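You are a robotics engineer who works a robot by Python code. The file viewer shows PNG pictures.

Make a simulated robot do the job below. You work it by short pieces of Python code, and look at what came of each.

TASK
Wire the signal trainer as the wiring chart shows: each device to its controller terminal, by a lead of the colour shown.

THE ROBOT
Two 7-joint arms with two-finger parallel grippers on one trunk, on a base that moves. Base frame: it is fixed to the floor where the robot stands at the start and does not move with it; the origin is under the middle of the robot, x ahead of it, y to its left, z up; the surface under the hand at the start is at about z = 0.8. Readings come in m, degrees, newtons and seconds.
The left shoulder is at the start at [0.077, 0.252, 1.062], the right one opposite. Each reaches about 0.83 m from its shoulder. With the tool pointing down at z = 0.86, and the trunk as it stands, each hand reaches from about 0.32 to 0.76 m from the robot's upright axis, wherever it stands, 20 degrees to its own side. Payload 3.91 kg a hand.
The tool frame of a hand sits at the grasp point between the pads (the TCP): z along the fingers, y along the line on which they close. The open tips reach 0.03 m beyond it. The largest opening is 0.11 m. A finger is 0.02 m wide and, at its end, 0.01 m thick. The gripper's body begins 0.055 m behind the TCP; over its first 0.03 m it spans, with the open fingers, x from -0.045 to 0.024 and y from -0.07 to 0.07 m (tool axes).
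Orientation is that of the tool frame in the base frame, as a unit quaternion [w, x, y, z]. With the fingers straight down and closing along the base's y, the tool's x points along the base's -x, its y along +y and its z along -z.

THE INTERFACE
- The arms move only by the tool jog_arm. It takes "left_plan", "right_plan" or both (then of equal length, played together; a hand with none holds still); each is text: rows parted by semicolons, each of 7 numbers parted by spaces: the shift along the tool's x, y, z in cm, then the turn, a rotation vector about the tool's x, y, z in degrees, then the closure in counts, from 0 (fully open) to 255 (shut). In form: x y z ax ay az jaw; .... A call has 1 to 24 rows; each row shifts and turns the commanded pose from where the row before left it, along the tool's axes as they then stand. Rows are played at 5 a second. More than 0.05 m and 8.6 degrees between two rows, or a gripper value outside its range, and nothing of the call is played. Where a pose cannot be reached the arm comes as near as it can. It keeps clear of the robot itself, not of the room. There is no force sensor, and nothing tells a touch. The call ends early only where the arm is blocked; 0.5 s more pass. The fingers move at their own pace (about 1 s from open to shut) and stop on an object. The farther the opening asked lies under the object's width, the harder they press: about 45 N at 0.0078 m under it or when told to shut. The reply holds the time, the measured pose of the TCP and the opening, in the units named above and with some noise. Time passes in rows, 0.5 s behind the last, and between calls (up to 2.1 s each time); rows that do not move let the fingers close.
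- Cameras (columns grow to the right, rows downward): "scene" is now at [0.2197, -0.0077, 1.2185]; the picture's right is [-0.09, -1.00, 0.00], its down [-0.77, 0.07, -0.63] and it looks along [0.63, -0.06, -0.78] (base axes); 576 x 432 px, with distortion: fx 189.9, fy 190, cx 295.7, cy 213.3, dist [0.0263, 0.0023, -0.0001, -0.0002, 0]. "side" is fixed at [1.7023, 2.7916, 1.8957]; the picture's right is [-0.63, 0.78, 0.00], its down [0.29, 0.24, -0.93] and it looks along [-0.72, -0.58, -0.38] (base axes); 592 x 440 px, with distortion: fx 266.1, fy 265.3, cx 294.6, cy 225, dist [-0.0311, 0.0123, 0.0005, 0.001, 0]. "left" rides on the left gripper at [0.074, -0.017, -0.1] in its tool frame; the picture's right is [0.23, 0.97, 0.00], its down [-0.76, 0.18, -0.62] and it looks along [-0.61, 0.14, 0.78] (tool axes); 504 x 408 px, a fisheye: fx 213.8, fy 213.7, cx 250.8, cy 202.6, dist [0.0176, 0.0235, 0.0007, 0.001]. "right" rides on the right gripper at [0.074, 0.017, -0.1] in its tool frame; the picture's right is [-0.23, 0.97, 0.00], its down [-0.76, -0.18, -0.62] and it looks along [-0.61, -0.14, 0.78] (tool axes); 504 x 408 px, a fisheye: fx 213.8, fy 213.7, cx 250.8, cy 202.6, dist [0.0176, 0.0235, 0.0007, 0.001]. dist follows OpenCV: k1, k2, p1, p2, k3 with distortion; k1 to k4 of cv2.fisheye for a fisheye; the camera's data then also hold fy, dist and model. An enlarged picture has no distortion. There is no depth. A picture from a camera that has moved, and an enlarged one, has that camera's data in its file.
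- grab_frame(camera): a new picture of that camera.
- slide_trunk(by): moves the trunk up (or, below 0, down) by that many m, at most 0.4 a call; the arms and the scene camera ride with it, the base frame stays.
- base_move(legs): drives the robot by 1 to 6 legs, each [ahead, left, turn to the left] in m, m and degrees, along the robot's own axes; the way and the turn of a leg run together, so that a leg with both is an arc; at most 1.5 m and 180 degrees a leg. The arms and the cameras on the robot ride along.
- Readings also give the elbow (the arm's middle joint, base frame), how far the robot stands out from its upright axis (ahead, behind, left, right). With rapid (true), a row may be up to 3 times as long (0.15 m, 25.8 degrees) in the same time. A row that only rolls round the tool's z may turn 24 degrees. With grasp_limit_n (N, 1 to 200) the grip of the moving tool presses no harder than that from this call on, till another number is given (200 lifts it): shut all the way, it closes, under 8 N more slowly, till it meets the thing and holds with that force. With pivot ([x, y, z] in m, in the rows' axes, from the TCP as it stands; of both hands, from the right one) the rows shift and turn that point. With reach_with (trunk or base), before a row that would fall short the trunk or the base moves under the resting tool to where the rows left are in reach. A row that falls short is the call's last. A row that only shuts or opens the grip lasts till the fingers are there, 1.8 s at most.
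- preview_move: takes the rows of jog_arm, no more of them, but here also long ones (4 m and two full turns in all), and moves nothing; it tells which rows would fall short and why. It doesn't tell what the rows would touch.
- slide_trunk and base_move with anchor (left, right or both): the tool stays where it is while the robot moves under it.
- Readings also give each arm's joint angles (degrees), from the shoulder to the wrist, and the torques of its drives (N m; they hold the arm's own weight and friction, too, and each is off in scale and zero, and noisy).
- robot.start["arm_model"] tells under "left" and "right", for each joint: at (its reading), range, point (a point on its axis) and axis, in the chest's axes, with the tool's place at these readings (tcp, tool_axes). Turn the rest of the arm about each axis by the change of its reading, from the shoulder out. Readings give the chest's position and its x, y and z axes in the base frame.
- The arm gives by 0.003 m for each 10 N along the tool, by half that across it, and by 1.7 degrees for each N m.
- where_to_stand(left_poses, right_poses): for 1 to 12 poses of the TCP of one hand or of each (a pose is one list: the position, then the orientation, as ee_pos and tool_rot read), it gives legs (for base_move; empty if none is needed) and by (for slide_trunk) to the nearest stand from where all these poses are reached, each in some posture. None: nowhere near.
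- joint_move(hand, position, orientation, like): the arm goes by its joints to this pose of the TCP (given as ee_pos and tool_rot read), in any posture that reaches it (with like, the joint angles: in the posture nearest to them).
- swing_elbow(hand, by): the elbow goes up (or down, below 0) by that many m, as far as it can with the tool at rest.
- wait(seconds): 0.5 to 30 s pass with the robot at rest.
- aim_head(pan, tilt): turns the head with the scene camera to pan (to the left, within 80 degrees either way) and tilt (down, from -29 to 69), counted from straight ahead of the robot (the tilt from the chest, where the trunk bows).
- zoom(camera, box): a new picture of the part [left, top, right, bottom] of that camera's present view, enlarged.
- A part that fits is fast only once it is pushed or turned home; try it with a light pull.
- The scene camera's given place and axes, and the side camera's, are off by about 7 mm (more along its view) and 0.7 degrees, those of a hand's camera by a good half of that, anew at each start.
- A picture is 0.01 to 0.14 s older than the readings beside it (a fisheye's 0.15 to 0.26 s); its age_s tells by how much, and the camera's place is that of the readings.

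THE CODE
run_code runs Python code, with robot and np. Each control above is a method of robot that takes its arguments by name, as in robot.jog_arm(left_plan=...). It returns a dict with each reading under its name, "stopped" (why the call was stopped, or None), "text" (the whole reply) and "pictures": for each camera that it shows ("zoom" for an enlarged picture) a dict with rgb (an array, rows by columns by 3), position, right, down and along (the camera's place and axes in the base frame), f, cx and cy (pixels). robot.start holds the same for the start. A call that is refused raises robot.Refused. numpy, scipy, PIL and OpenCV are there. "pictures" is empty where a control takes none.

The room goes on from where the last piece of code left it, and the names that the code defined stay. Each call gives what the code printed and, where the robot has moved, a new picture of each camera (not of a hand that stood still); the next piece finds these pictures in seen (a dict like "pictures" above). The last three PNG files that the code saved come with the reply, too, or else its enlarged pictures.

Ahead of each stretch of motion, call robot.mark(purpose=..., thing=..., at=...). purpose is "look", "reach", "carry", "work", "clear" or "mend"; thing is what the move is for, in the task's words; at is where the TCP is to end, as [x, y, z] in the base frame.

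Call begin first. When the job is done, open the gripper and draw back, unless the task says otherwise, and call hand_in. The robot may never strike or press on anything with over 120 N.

Request:
begin()

```text
The code runs in /workdir/runs/start0.
t: 0.0
left_ee_pos: [0.5432, 0.0949, 1.085]
left_tool_rot: [0.0, 0.0, 1.0, 0.0]
left_opening: 0.1099
left_joint angles: [136.3, 18.5, -73.3, 77.5, 99.3, -113.2, 62.9]
left_joint torques: [16.88, 0.2, 11.12, -0.61, -0.05, 0.0, 0.19]
left_elbow: [0.3891, 0.3304, 1.1505]
right_ee_pos: [0.4949, -0.3216, 1.1487]
right_tool_rot: [0.0, 0.0, 1.0, 0.0]
right_opening: 0.1097
right_joint angles: [2.9, 138.0, 47.2, 87.2, 130.3, -97.2, 31.0]
right_joint torques: [13.37, 6.4, 5.58, -4.61, -0.02, 0.03, -0.04]
right_elbow: [0.2227, -0.457, 1.2808]
trunk travel left (down, up): [-0.325, 0.189]
robot x, y, heading: [0.0008, 0.0006, 0.1]
stands out: [0.594, 0.311, 0.406, 0.539]
chest position: [0.061, -0.0004, 1.0726]
chest axes: [[0.8457, 0.0, -0.5337], [0.0, 1.0, 0.0], [0.5337, 0.0, 0.8457]]
head pan, tilt: [-5.4, 50.8]
at 0 s; pictures: scene, right, left, side
```

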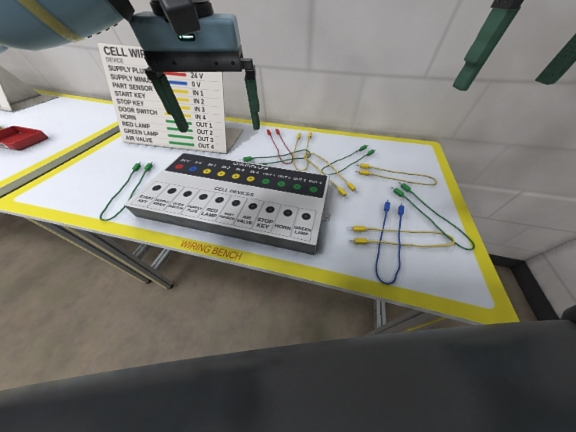

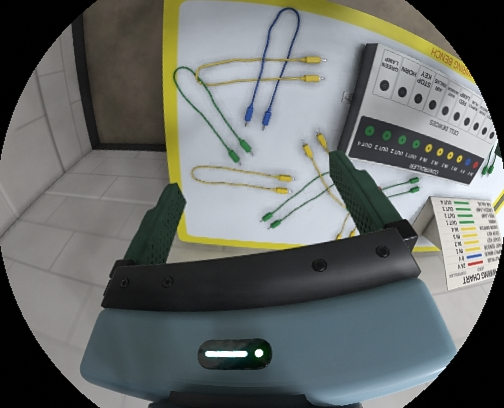

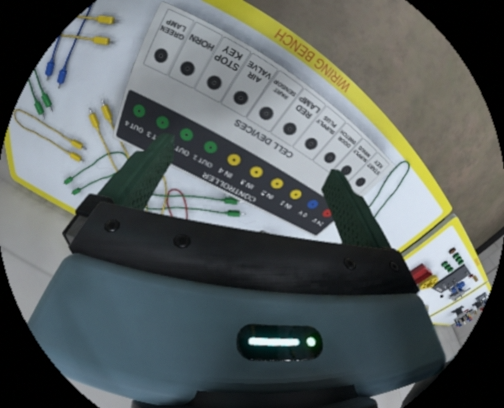

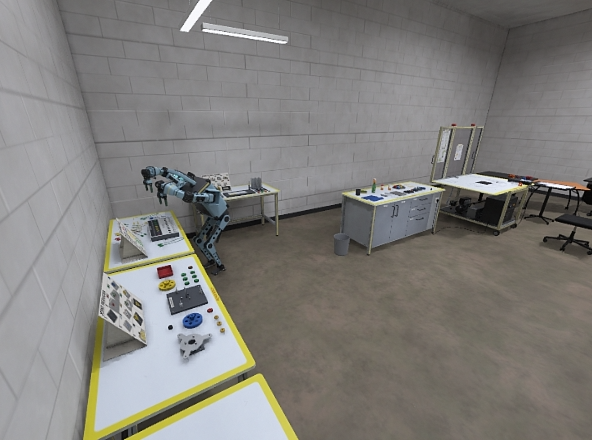

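```python
print(robot.start.keys())
for k,v in robot.start.items():
    if k not in('pictures','text'): print(k,v)
for k,p in robot.start['pictures'].items():
    print(k,{a:b for a,b in p.items() if a!='rgb'})
z1=robot.zoom(camera='scene',box=[85,30,245,150])
z2=robot.zoom(camera='scene',box=[115,130,345,270])
z3=robot.zoom(camera='scene',box=[225,110,405,245])
print({a:b for a,b in z1['pictures']['zoom'].items() if a!='rgb'}, z1['pictures']['zoom']['rgb'].shape)
```

```text
dict_keys(['stopped', 'text', 't', 'left_ee_pos', 'left_tool_rot', 'left_opening', 'left_joint angles', 'left_joint torques', 'left_elbow', 'right_ee_pos', 'right_tool_rot', 'right_opening', 'right_joint angles', 'right_joint torques', 'right_elbow', 'trunk travel left (down, up)', 'robot x, y, heading', 'stands out', 'chest position', 'chest axes', 'head pan, tilt', 'pictures', 'arm_model'])
stopped None
t 0.0
left_ee_pos [0.5432, 0.0949, 1.085]
left_tool_rot [0.0, 0.0, 1.0, 0.0]
left_opening 0.1099
left_joint angles [136.3, 18.5, -73.3, 77.5, 99.3, -113.2, 62.9]
left_joint torques [16.88, 0.2, 11.12, -0.61, -0.05, 0.0, 0.19]
left_elbow [0.3891, 0.3304, 1.1505]
right_ee_pos [0.4949, -0.3216, 1.1487]
right_tool_rot [0.0, 0.0, 1.0, 0.0]
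right_opening 0.1097
right_joint angles [2.9, 138.0, 47.2, 87.2, 130.3, -97.2, 31.0]
right_joint torques [13.37, 6.4, 5.58, -4.61, -0.02, 0.03, -0.04]
right_elbow [0.2227, -0.457, 1.2808]
trunk travel left (down, up) [-0.325, 0.189]
robot x, y, heading [0.0008, 0.0006, 0.1]
stands out [0.594, 0.311, 0.406, 0.539]
chest position [0.061, -0.0004, 1.0726]
chest axes [[0.8457, 0.0, -0.5337], [0.0, 1.0, 0.0], [0.5337, 0.0, 0.8457]]
head pan, tilt [-5.4, 50.8]
arm_model {'left': {'at': [136.35, 18.48, -73.32, 77.48, 99.34, -113.2, 62.91], 'range': [[-66.0, 170.0], [-23.0, 147.0], [-147.0, 147.0], [2.0, 144.0], [-164.0, 164.0], [-115.0, 115.0], [-172.0, 172.0]], 'point': [[0.02, 0.182, 0.0], [0.02, 0.252, 0.0], [0.0854, 0.2836, 0.0685], [0.2379, 0.3302, 0.2409], [0.2712, 0.265, 0.313], [0.3013, 0.094, 0.4293], [0.3306, 0.094, 0.3828]], 'axis': [[0.0, -1.0, 0.0], [-0.7236, 0.0, 0.6903], [-0.6547, -0.3169, -0.6863], [0.7559, -0.2722, -0.5954], [-0.1439, 0.8182, -0.5566], [-0.7529, -0.4555, -0.475], [-0.5336, 0.0, 0.8457]], 'slides': [False, False, False, False, False, False, False], 'tcp': [0.4027, 0.0941, 0.2686], 'tool_axes': [[-0.8457, -0.0001, -0.5336], [-0.0001, 1.0, 0.0], [0.5336, 0.0, -0.8457]]}, 'right': {'at': [2.85, 137.98, 47.19, 87.18, 130.3, -97.23, 31.03], 'range': [[-66.0, 170.0], [-23.0, 147.0], [-147.0, 147.0], [2.0, 144.0], [-164.0, 164.0], [-115.0, 115.0], [-172.0, 172.0]], 'point': [[0.02, -0.182, 0.0], [0.02, -0.252, 0.0], [0.0163, -0.3188, 0.0741], [0.0273, -0.4584, 0.2626], [0.0893, -0.429, 0.3392], [0.2255, -0.3222, 0.4562], [0.2548, -0.3222, 0.4097]], 'axis': [[0.0, -1.0, 0.0], [-0.9988, 0.0, -0.0497], [-0.0369, -0.6694, 0.7419], [-0.7553, 0.5048, 0.4179], [0.6517, 0.5113, 0.5602], [0.4359, -0.8569, 0.2751], [0.5338, 0.0, -0.8456]], 'slides': [False, False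, False, False, False, False, False], 'tcp': [0.3269, -0.3222, 0.2955], 'tool_axes': [[-0.8456, 0.0001, -0.5338], [0.0001, 1.0, 0.0001], [0.5338, 0.0, -0.8456]]}}
scene {'position': array([ 0.2197, -0.0077,  1.2185]), 'right': array([-0.0943, -0.9955,  0.    ]), 'down': array([-0.7719,  0.0731, -0.6315]), 'along': array([ 0.6287, -0.0595, -0.7754]), 'f': 189.9, 'cx': 295.7, 'cy': 213.3, 'fy': 190.0, 'dist': array([ 0.0263,  0.0023, -0.0001, -0.0002,  0.    ]), 'model': 'radial', 'age_s': 0.033}
right {'position': array([ 0.4212, -0.3038,  1.2491]), 'right': array([ 2.278e-01,  9.737e-01, -4.000e-04]), 'down': array([ 0.7609, -0.1778,  0.6241]), 'along': array([ 0.6076, -0.1425, -0.7814]), 'f': 213.8, 'cx': 250.8, 'cy': 202.6, 'fy': 213.7, 'dist': array([0.0176, 0.0235, 0.0007, 0.001 ]), 'model': 'fisheye', 'age_s': 0.189}
left {'position': array([0.4702, 0.0764, 1.1859]), 'right': array([-2.264e-01,  9.740e-01, -2.000e-04]), 'down': array([0.7619, 0.1773, 0.623 ]), 'along': array([ 0.6068,  0.1409, -0.7823]), 'f': 213.8, 'cx': 250.8, 'cy': 202.6, 'fy': 213.7, 'dist': array([0.0176, 0.0235, 0.0007, 0.001 ]), 'model': 'fisheye', 'age_s': 0.203}
side {'position': array([1.7023, 2.7916, 1.8957]), 'right': array([-0.6285,  0.7778,  0.    ]), 'down': array([ 0.2926,  0.2364, -0.9265]), 'along': array([-0.7207, -0.5823, -0.3762]), 'f': 266.1, 'cx': 294.6, 'cy': 225.0, 'fy': 265.3, 'dist': array([-0.0311,  0.0123,  0.0005,  0.001 ,  0.    ]), 'model': 'radial', 'age_s': 0.102}
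{'position': array([ 0.2197, -0.0077,  1.2185]), 'right': array([-0.0943, -0.9955,  0.    ]), 'down': array([-0.7719,  0.0731, -0.6315]), 'along': array([ 0.6287, -0.0595, -0.7754]), 'f': 704.2, 'cx': 756.1, 'cy': 661.2, 'age_s': 0.033} (435, 576, 3)
at 0 s; pictures: 002_zoom.png, 003_zoom.png, 004_zoom.png
```

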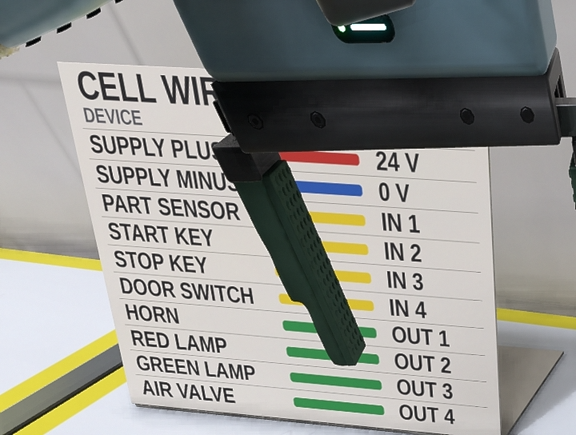

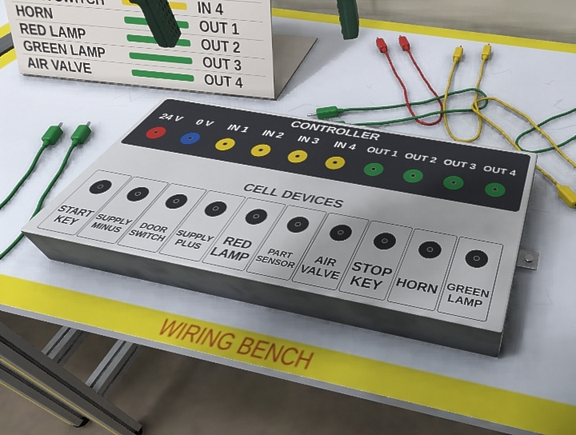

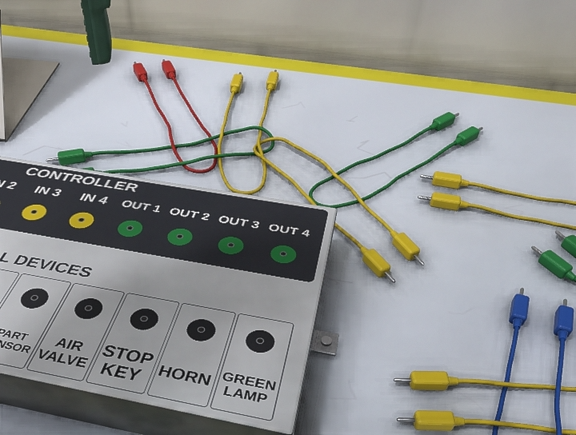

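```python
z4=robot.zoom(camera='scene',box=[335,150,495,290])
z5=robot.zoom(camera='scene',box=[85,145,195,235])
z6=robot.zoom(camera='right',box=[165,0,365,190])
```

```text
at 0 s; pictures: 005_zoom.png, 006_zoom.png, 007_zoom.png
```

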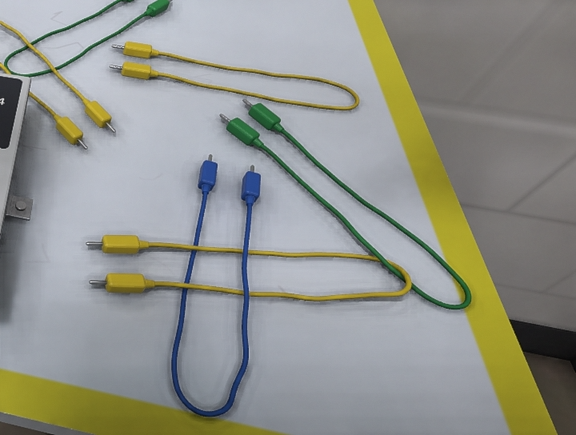

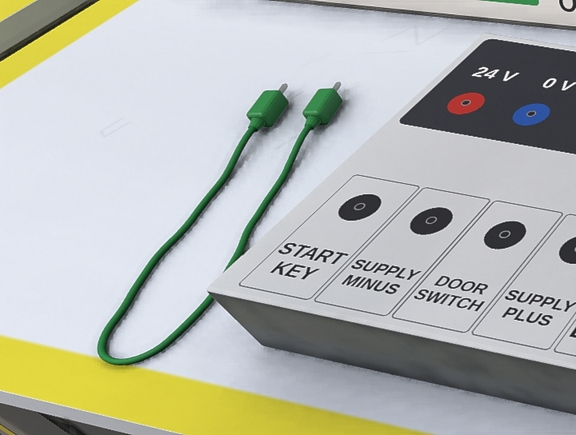

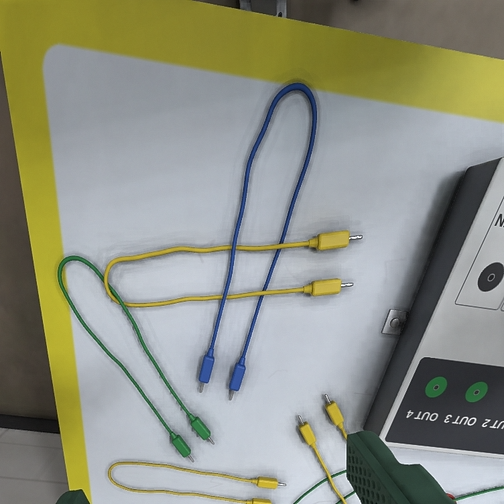

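```python
z7=robot.zoom(camera='left',box=[100,0,400,240])
z8=robot.zoom(camera='side',box=[95,160,245,290])
z9=robot.zoom(camera='right',box=[330,30,504,210])
```

```text
at 0 s; pictures: 008_zoom.png, 009_zoom.png, 010_zoom.png
```

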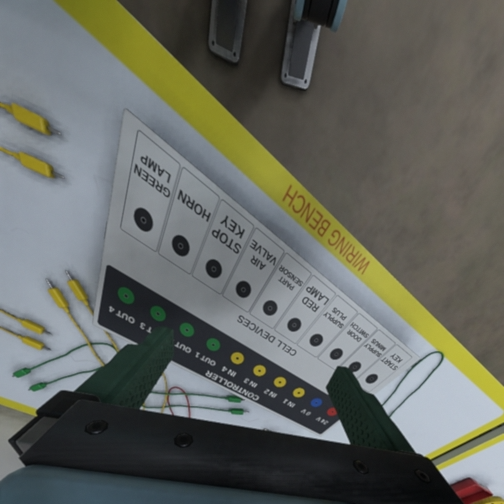

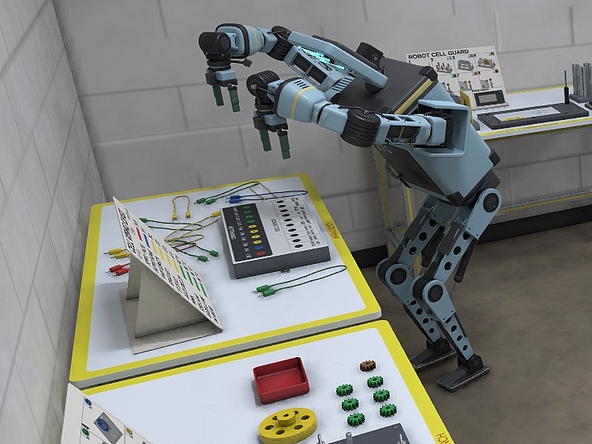

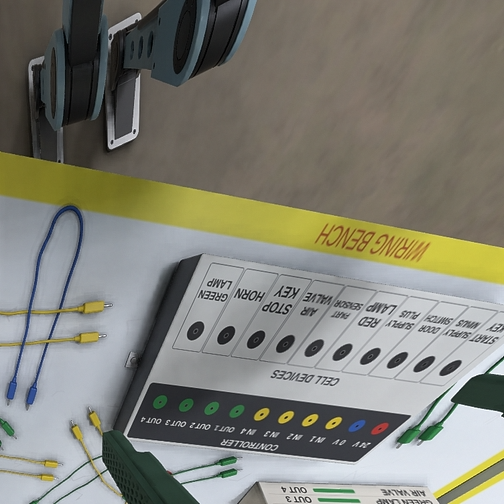

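```python
import time, cv2, os, pickle
from scipy.spatial.transform import Rotation as Rot
from scipy.optimize import least_squares
from PIL import Image, ImageDraw
print(os.getcwd(), os.listdir('.'))
np.set_printoptions(precision=4,suppress=True,linewidth=160)
def unit(v):
    v=np.asarray(v,float); return v/np.linalg.norm(v)
def camR(p):
    M=np.array([p['right'],p['down'],p['along']],float).T
    u,s,vt=np.linalg.svd(M); return u@vt
def pix2cam(p,uv):
    uv=np.atleast_2d(np.asarray(uv,float))
    K=np.array([[p['f'],0,p['cx']],[0,p.get('fy',p['f']),p['cy']],[0,0,1]])
    m=p.get('model')
    if m=='fisheye':
        x=(uv[:,0]-p['cx'])/p['f']; y=(uv[:,1]-p['cy'])/p['fy']
        rd=np.hypot(x,y); th=rd.copy(); k=p['dist']
        for i in range(20):
            f=th*(1+k[0]*th**2+k[1]*th**4+k[2]*th**6+k[3]*th**8)-rd
            df=1+3*k[0]*th**2+5*k[1]*th**4+7*k[2]*th**6+9*k[3]*th**8
            th=th-f/df
        s=np.sin(th)/np.maximum(rd,1e-12)
        return np.c_[x*s,y*s,np.cos(th)]
    if m=='radial':
        n=cv2.undistortPoints(uv.reshape(-1,1,2),K,np.asarray(p['dist'],float)).reshape(-1,2)
    else:
        n=np.c_[(uv[:,0]-p['cx'])/p['f'],(uv[:,1]-p['cy'])/p['f']]
    d=np.c_[n,np.ones(len(n))]; return d/np.linalg.norm(d,axis=1)[:,None]
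def cam2pix(p,X):
    X=np.atleast_2d(X); m=p.get('model')
    if m=='fisheye':
        r=np.hypot(X[:,0],X[:,1]); th=np.arctan2(r,X[:,2]); k=p['dist']
        rd=th*(1+k[0]*th**2+k[1]*th**4+k[2]*th**6+k[3]*th**8)
        s=rd/np.maximum(r,1e-12)
        return np.c_[p['cx']+p['f']*X[:,0]*s,p['cy']+p['fy']*X[:,1]*s]
    x=X[:,0]/X[:,2]; y=X[:,1]/X[:,2]
    if m=='radial':
        k1,k2,p1,p2,k3=p['dist']; r2=x*x+y*y; g=1+k1*r2+k2*r2**2+k3*r2**3
        x,y=x*g+2*p1*x*y+p2*(r2+2*x*x), y*g+p1*(r2+2*y*y)+2*p2*x*y
    return np.c_[p['cx']+p['f']*x,p['cy']+p.get('fy',p['f'])*y]
def rays(p,uv): return pix2cam(p,uv)@camR(p).T
def proj(p,X): return cam2pix(p,(np.atleast_2d(X)-p['position'])@camR(p))
def onz(p,uv,z):
    d=rays(p,uv); t=(z-p['position'][2])/d[:,2]; return p['position']+d*t[:,None]
def tri(obs):
    A=np.zeros((3,3)); b=np.zeros(3)
    for p,uv in obs:
        d=rays(p,uv)[0]; M=np.eye(3)-np.outer(d,d); A+=M; b+=M@p['position']
    X=np.linalg.solve(A,b)
    return X,[float(np.linalg.norm(np.cross(X-p['position'],rays(p,uv)[0]))) for p,uv in obs]
Z=lambda z:z['pictures']['zoom']
S0=robot.start['pictures']
print({a:b for a,b in Z(z9).items() if a!='rgb'})
for name,a,b,c in [('24V',(156,132),(380,429),(332,411)),('OUT4',(495,189),(159,403),(126,295)),('START',(100,186),(451,368),(372,378)),('GREEN',(477,258),(195,331),(144,219))]:
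    print(name,tri([(Z(z2),a),(Z(z9),b),(Z(z7),c)]))
print('yellow plug',tri([(Z(z4),(122,244)),(Z(z6),(327,288))]),tri([(Z(z4),(126,283)),(Z(z6),(333,240))]))
print('blue plug',tri([(Z(z4),(208,176)),(Z(z6),(237,376))]),tri([(Z(z4),(251,187)),(Z(z6),(206,369))]))
```

```text
/workdir/runs/start0 ['now.json', '.link', '.new', '.mark', '.shown', 'printed.txt', 'pics']
{'position': array([ 0.4212, -0.3038,  1.2491]), 'right': array([ 0.2278,  0.9737, -0.0004]), 'down': array([ 0.7609, -0.1778,  0.6241]), 'along': array([ 0.6076, -0.1425, -0.7814]), 'f': 228.6, 'cx': 13.5, 'cy': 490.2, 'age_s': 0.189}
24V (array([0.7308, 0.3027, 0.8538]), [0.0028684266021475847, 0.008727150096590882, 0.011248295369324675])
OUT4 (array([ 0.5909, -0.0918,  0.8551]), [0.0032322681486035066, 0.008669945727686207, 0.011403080639902937])
START (array([0.6347, 0.3325, 0.8582]), [0.002624364976933996, 0.009192994111420523, 0.011517474815033712])
GREEN (array([ 0.4968, -0.0583,  0.8579]), [0.003658933946994461, 0.008132674649596605, 0.011230239182955532])
yellow plug (array([ 0.4841, -0.1959,  0.8137]), [0.0017684505669437883, 0.0017684505669440056]) (array([ 0.4469, -0.1885,  0.8129]), [0.0007751327276843996, 0.0007751327276844138])
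blue plug (array([ 0.5516, -0.3004,  0.8088]), [0.00017134122698198484, 0.0001713412269820822]) (array([ 0.5358, -0.3346,  0.8079]), [0.00028905353737930284, 0.00028905353737930295])
at 0 s; pictures: none, as the robot has not moved
```

```python
SZ={'scene':(576,432),'left':(504,408),'right':(504,408),'side':(592,440)}
def zoom(cam,box):
    W,H=SZ[cam]
    b=[int(round(max(0,box[0]))),int(round(max(0,box[1]))),int(round(min(W,box[2]))),int(round(min(H,box[3])))]
    return robot.zoom(camera=cam,box=b)['pictures']['zoom']
def tiles(cam,box,tw,th,ov=6):
    out=[]
    nx=int(np.ceil((box[2]-box[0]-ov)/(tw-ov))); ny=int(np.ceil((box[3]-box[1]-ov)/(th-ov)))
    for j in range(ny):
        for i in range(nx):
            x=box[0]+i*(tw-ov); y=box[1]+j*(th-ov)
            out.append(zoom(cam,[x,y,x+tw,y+th]))
    return out
def ortho(ps,z,xr,yr,res):
    # picture: up = +x, left = +y
    xs=np.arange(xr[1],xr[0],-res); ys=np.arange(yr[1],yr[0],-res)
    X,Y=np.meshgrid(xs,ys,indexing='ij'); P=np.c_[X.ravel(),Y.ravel(),np.full(X.size,z)]
    img=np.zeros(X.shape+(3,),np.uint8); best=np.full(X.shape,-1.0)
    for p in ps:
        uv=proj(p,P); h,w=p['rgb'].shape[:2]
        u=uv[:,0].reshape(X.shape).astype(np.float32); v=uv[:,1].reshape(X.shape).astype(np.float32)
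        front=(((P-p['position'])@p['along'])>0).reshape(X.shape)
        m=np.minimum(np.minimum(u,w-1-u),np.minimum(v,h-1-v)); m[~front]=-1
        im=cv2.remap(np.ascontiguousarray(p['rgb']),u,v,cv2.INTER_LINEAR)
        s=(m>best)&(m>=0); img[s]=im[s]; best[s]=m[s]
    return img
def grid(img,xr,yr,res,step=0.05):
    im=img.copy()
    for x in np.arange(np.ceil(xr[0]/step)*step,xr[1],step):
        r=int(round((xr[1]-x)/res)); cv2.line(im,(0,r),(12,r),(255,0,255),1); cv2.putText(im,'%.2f'%x,(14,r+4),0,0.4,(255,0,255),1)
        for y in np.arange(np.ceil(yr[0]/step)*step,yr[1],step):
            c=int(round((yr[1]-y)/res)); cv2.drawMarker(im,(c,r),(255,0,255),cv2.MARKER_CROSS,5,1)
    for y in np.arange(np.ceil(yr[0]/step)*step,yr[1],step):
        c=int(round((yr[1]-y)/res)); cv2.putText(im,'%.2f'%y,(c-16,12),0,0.4,(255,0,255),1)
    return im
def save(name,img): Image.fromarray(np.ascontiguousarray(img)).save(name)
t0=time.time()
TS=tiles('scene',[90,110,480,300],96,72)
print(len(TS),time.time()-t0,TS[0]['f'],TS[0]['rgb'].shape)
xr=(0.28,1.05); yr=(-0.62,0.62)
o=ortho(TS,0.807,xr,yr,0.0008)
save('o_scene.png',grid(o,xr,yr,0.0008))
```

```text
15 12.734363555908203 1160.2 (435, 576, 3)
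at 0 s; pictures: o_scene.png
```

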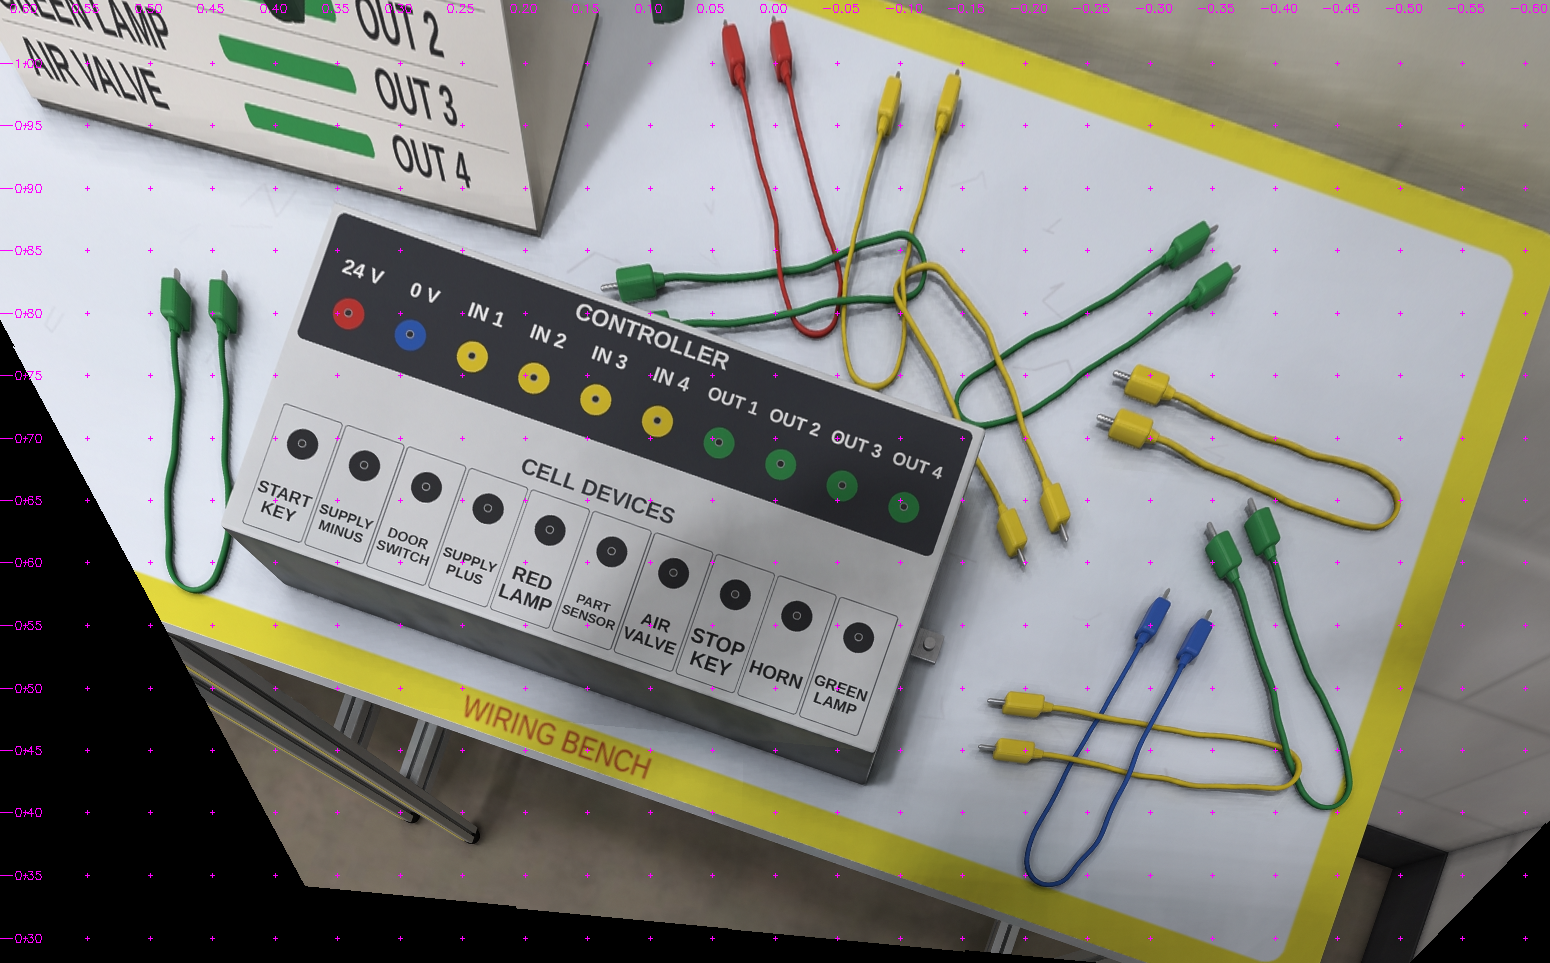

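```python
TR=tiles('right',[165,0,504,250],90,73)
TL=tiles('left',[0,0,460,260],90,73)
print(len(TR),len(TL))
xr2=(0.28,1.05); yr2=(-0.62,0.62)
save('o_right.png',grid(ortho(TR,0.807,xr2,yr2,0.0008),xr2,yr2,0.0008))
save('o_left.png',grid(ortho(TL,0.807,xr2,yr2,0.0008),xr2,yr2,0.0008))
a=zoom('right',[285,45,340,90]); b=zoom('scene',[340,218,390,255]); c=zoom('left',[60,5,130,60]); d=zoom('scene',[120,155,165,188])
def mont(ims,cols=2,h=None):
    H=max(i.shape[0] for i in ims); W=max(i.shape[1] for i in ims); rows=(len(ims)+cols-1)//cols
    M=np.zeros((rows*H,cols*W,3),np.uint8)
    for k,i in enumerate(ims): M[(k//cols)*H:(k//cols)*H+i.shape[0],(k%cols)*W:(k%cols)*W+i.shape[1]]=i
    return M
save('plugs.png',mont([a['rgb'],b['rgb'],c['rgb'],d['rgb']]))
print([ (q['f'],q['rgb'].shape) for q in (a,b,c,d)])
```

```text
16 24
[(1380.7, (504, 504, 3)), (2208.0, (435, 576, 3)), (358.6, (504, 504, 3)), (2524.2, (435, 576, 3))]
at 0 s; pictures: o_right.png, o_left.png, plugs.png
```

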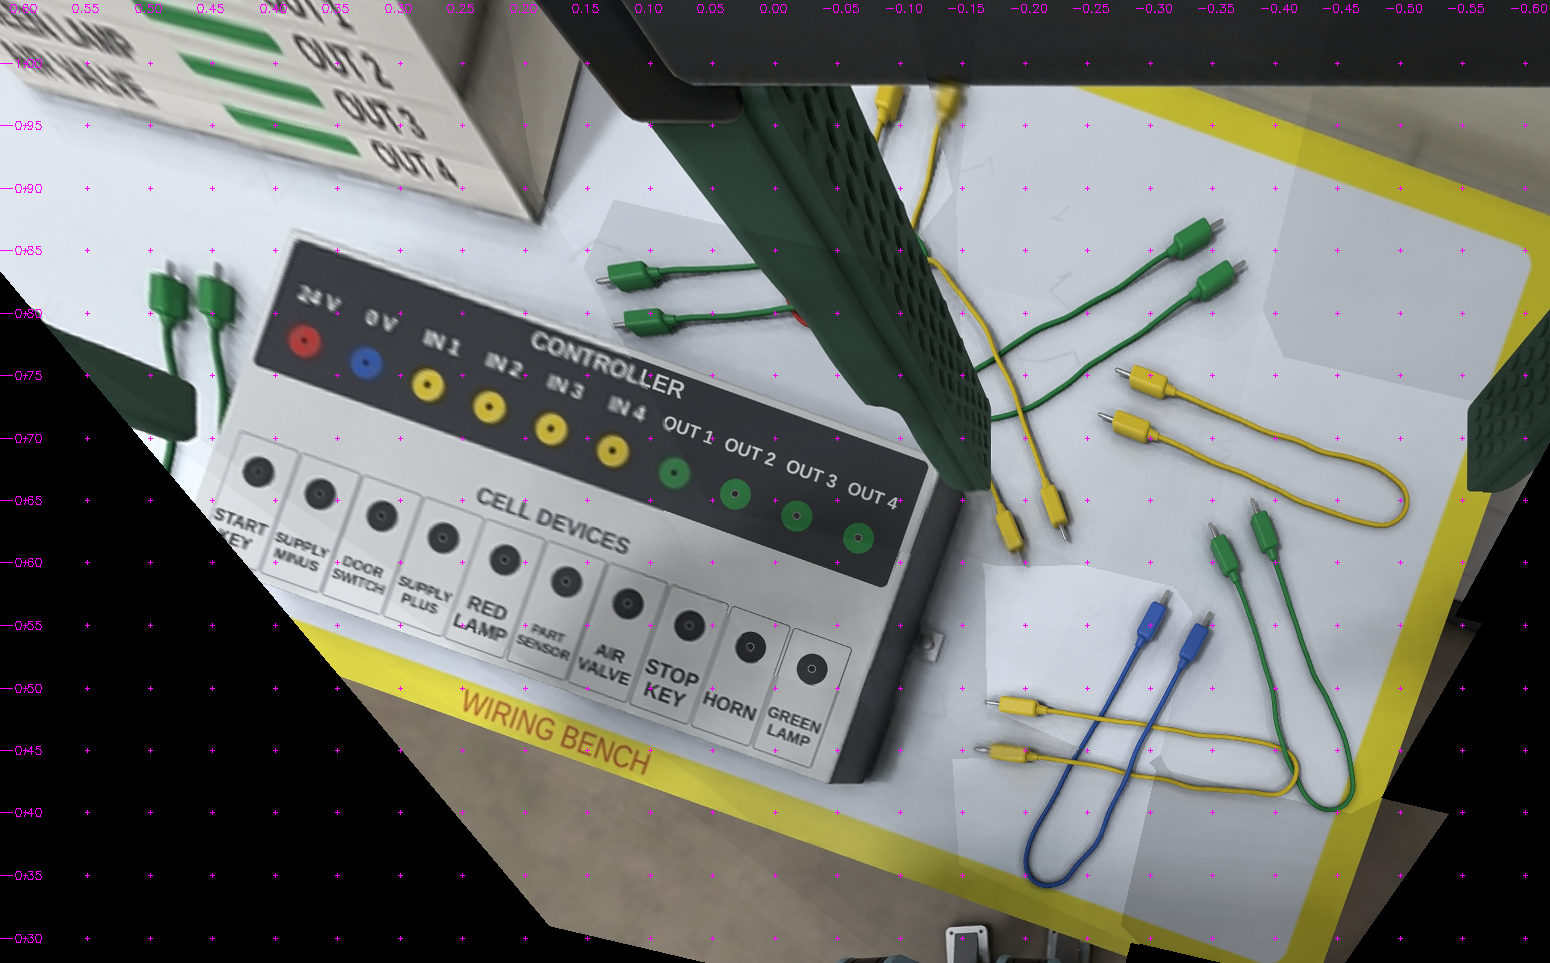

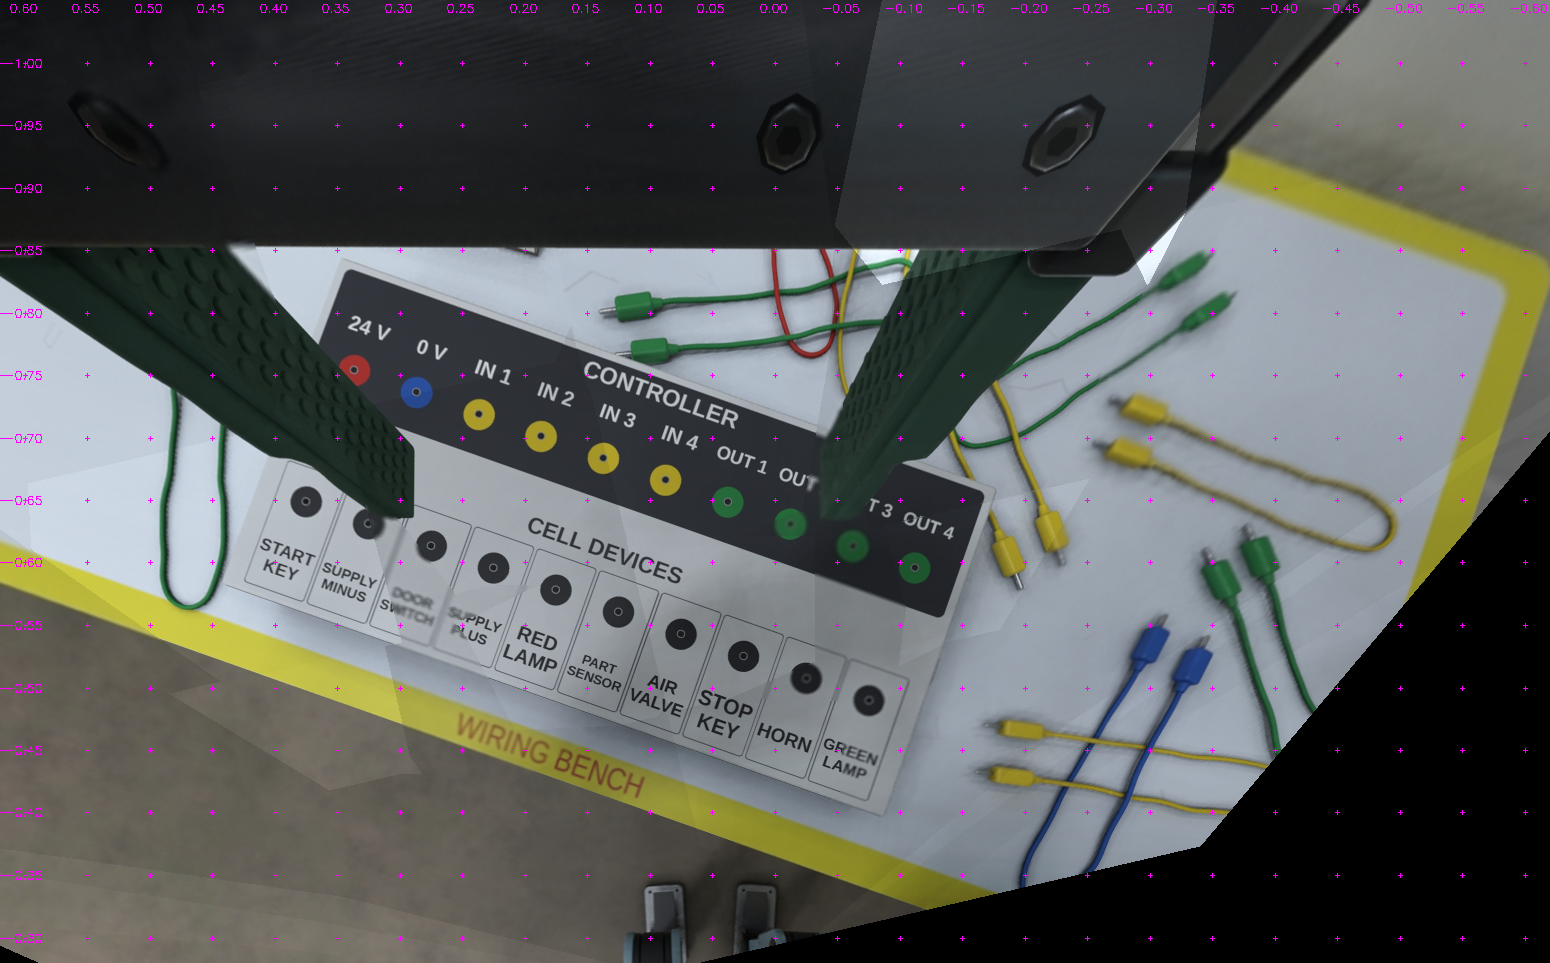

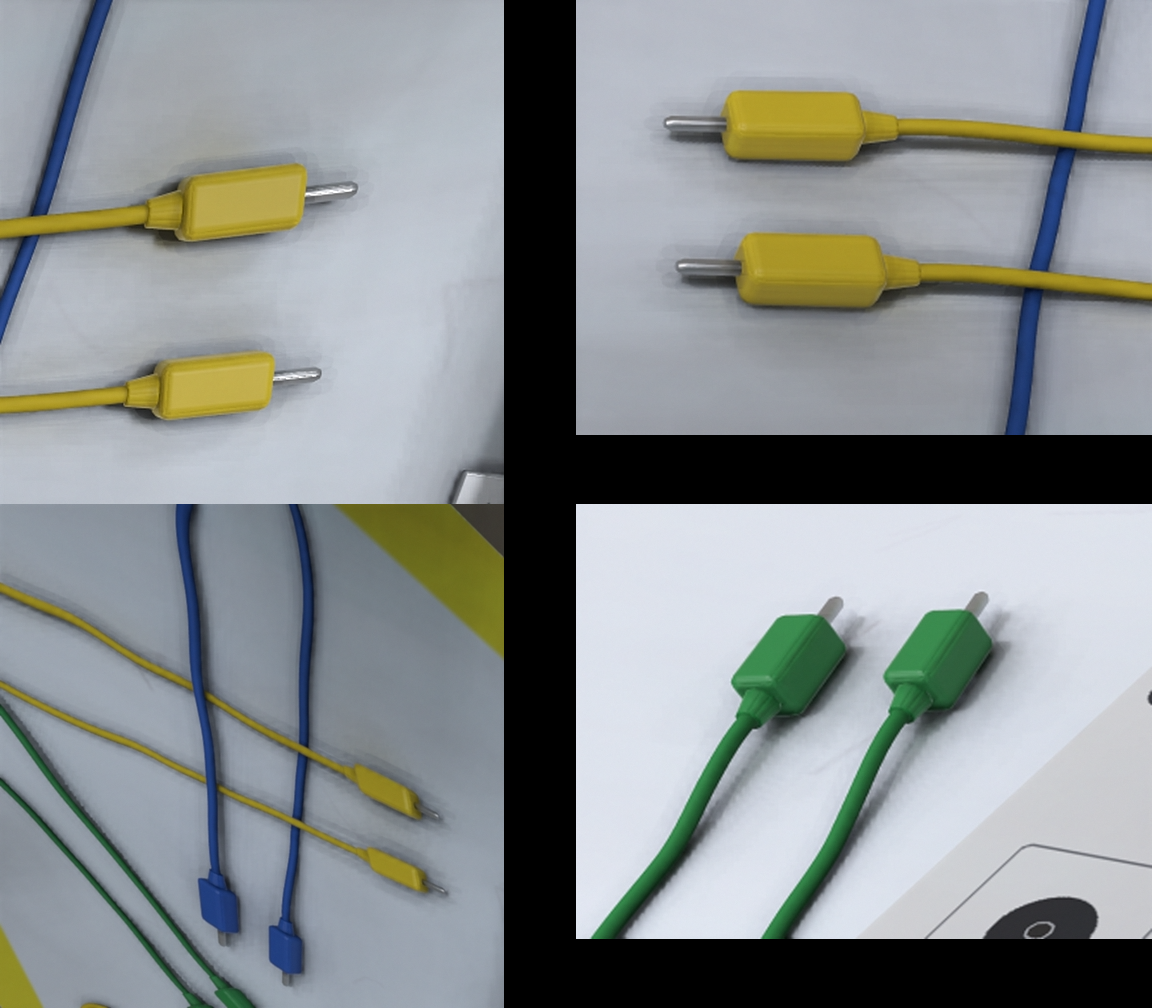

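```python
xr=(0.66,0.92); yr=(-0.26,0.16)
T1=tiles('scene',[240,138,350,186],60,45)
save('cross1.png',grid(ortho(T1+TS,0.803,xr,yr,0.0003),xr,yr,0.0003))
xr=(0.32,0.56); yr=(-0.50,-0.15)
T2=tiles('right',[168,3,335,120],84,68)
save('cross2.png',grid(ortho(T2,0.803,xr,yr,0.0003),xr,yr,0.0003))
a=zoom('side',[135,163,195,210]); b=zoom('side',[120,205,200,262])
save('side.png',mont([a['rgb'],b['rgb']]))
```

```text
at 0 s; pictures: cross1.png, cross2.png, side.png
```

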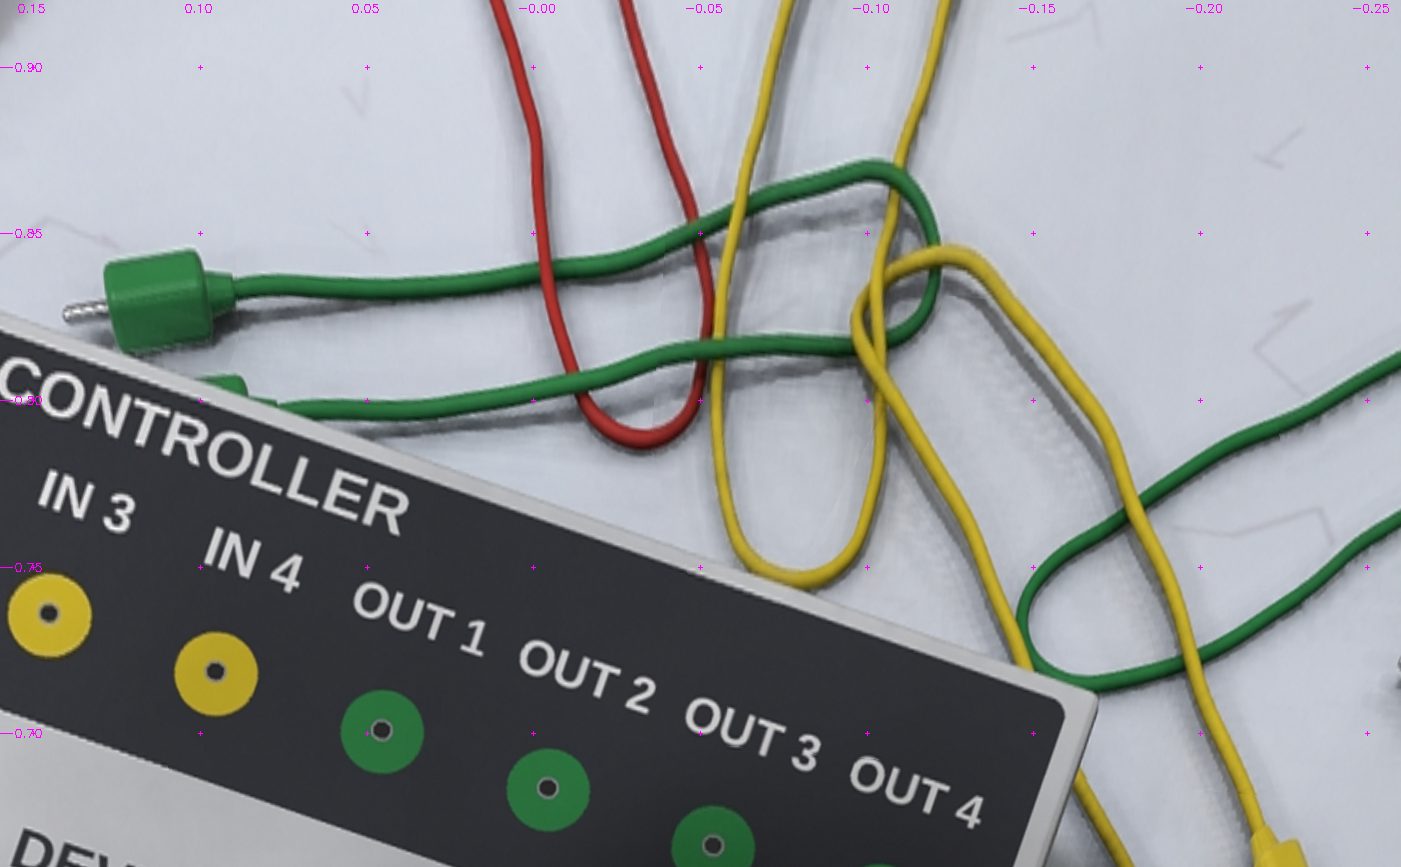

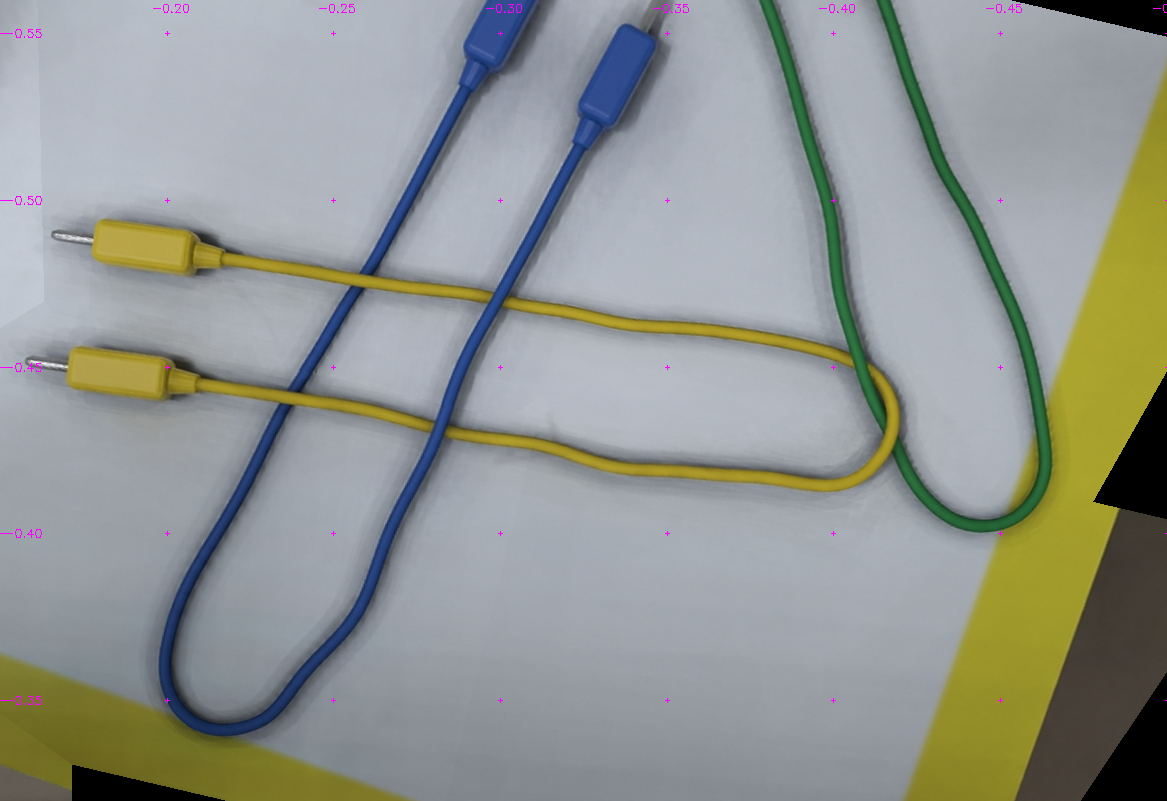

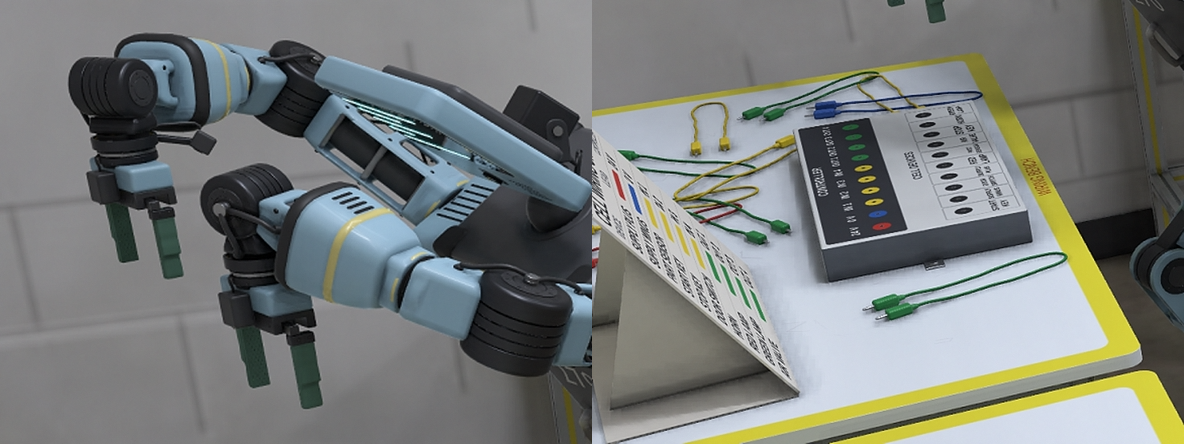

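```python
def Rq(q): return Rot.from_quat([q[1],q[2],q[3],q[0]]).as_matrix()
def qR(R):
    q=Rot.from_matrix(R).as_quat(); return [float(q[3]),float(q[0]),float(q[1]),float(q[2])]
def Rz(a): return Rot.from_euler('z',a,degrees=True).as_matrix()
PAN=dict(c=np.array([0.613,0.121,0.855]),yaw=-19.5,pitch=0.0465,row=0.1)
def sockets(P=None):
    P=P or PAN; R=Rz(P['yaw']); out={}
    for i in range(10):
        v=(4.5-i)*P['pitch']
        out['C%d'%i]=P['c']+R@np.array([P['row']/2,v,0]); out['D%d'%i]=P['c']+R@np.array([-P['row']/2,v,0])
    return out
def find_disc(ps,X,half=0.02,res=0.0002,rad=None):
    """centre of a socket disc, by its rim in a rectified patch; gives a ray in camera axes"""
    from scipy.ndimage import map_coordinates, gaussian_filter
    xr=(X[0]-half,X[0]+half); yr=(X[1]-half,X[1]+half)
    im=ortho(ps,X[2],xr,yr,res).astype(float); g=np.stack([gaussian_filter(im[...,k],1.2) for k in range(3)],-1)
    n=im.shape[0]; r0=(rad or 0.011)/res
    gx=np.gradient(g,axis=1); gy=np.gradient(g,axis=0); mag=np.sqrt((gx**2+gy**2).sum(-1)); mag=np.minimum(mag,np.percentile(mag,93))
    yy,xx=np.mgrid[-int(r0+4):int(r0+4)+1,-int(r0+4):int(r0+4)+1]; ring=np.exp(-(np.hypot(xx,yy)-r0)**2/8.0)
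    sc=cv2.filter2D(mag.astype(np.float32),-1,ring.astype(np.float32),borderType=cv2.BORDER_CONSTANT)
    cy,cx=np.unravel_index(np.argmax(sc),sc.shape); c=np.array([cx,cy],float); r=r0
    for it in range(2):
        pts=[]
        for a in np.linspace(0,2*np.pi,72,endpoint=False):
            rr=np.arange(r-7,r+7,0.25); pr=np.stack([map_coordinates(g[...,k],[c[1]+rr*np.sin(a),c[0]+rr*np.cos(a)],order=1) for k in range(3)],-1)
            d=np.linalg.norm(np.gradient(pr,axis=0),axis=1); w=np.maximum(d-0.6*d.max(),0)
            if w.sum()>0: q=(w*rr).sum()/w.sum(); pts.append((c[0]+q*np.cos(a),c[1]+q*np.sin(a)))
        pts=np.array(pts)
        f=least_squares(lambda z:np.hypot(pts[:,0]-z[0],pts[:,1]-z[1])-z[2],[c[0],c[1],r],loss='cauchy',f_scale=0.7); c=f.x[:2]; r=f.x[2]
    inl=float(np.mean(np.abs(f.fun)<1.3))
    W=np.array([xr[1]-c[1]*res,yr[1]-c[0]*res,X[2]])
    return W,r*res,inl,im.astype(np.uint8),c
SK=sockets(); OBS0={}
ims=[]
for cam,ps,off in (('scene',TS,(0,0,0)),('right',TR,(0.003,0,0)),('left',TL,(-0.014,0,0))):
    OBS0[cam]={}
    for k,X in SK.items():
        W,r,inl,im,c=find_disc(ps,X+np.array(off))
        im=im.copy(); cv2.circle(im,(int(round(c[0])),int(round(c[1]))),int(r/0.0002),(255,0,255),1); ims.append(cv2.resize(im,(70,70),interpolation=cv2.INTER_AREA))
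        if inl>0.75: OBS0[cam][k]=W
        if k in('C0','C5','C9','D0','D5','D9'): print(cam,k,W,round(r,4),round(inl,2))
    print(cam,len(OBS0[cam]))
save('discs.png',mont(ims,20))
```

```text
scene C0 [0.7317 0.3007 0.855 ] 0.011 1.0
scene D0 [0.6395 0.3333 0.855 ] 0.0109 1.0
scene C5 [0.6557 0.0825 0.855 ] 0.011 1.0
scene D5 [0.5635 0.1147 0.855 ] 0.0109 1.0
scene C9 [ 0.5949 -0.0916  0.855 ] 0.0109 1.0
scene D9 [ 0.5028 -0.0597  0.855 ] 0.0108 1.0
scene 20
right C0 [0.7387 0.3027 0.855 ] 0.011 0.86
right D0 [0.6453 0.3356 0.855 ] 0.011 0.88
right C5 [0.6603 0.0829 0.855 ] 0.011 0.76
right D5 [0.567  0.1159 0.855 ] 0.011 0.97
right C9 [ 0.5983 -0.0922  0.855 ] 0.011 1.0
right D9 [ 0.5049 -0.0591  0.855 ] 0.011 0.93
right 19
left C0 [0.718  0.3039 0.855 ] 0.011 0.71
left D0 [0.6262 0.3375 0.855 ] 0.0109 1.0
left C5 [0.6414 0.0864 0.855 ] 0.0109 1.0
left D5 [0.5493 0.1194 0.855 ] 0.0109 1.0
left C9 [ 0.58   -0.0876  0.855 ] 0.0109 1.0
left D9 [ 0.4874 -0.0556  0.855 ] 0.0107 1.0
left 18
at 0 s; pictures: discs.png
```

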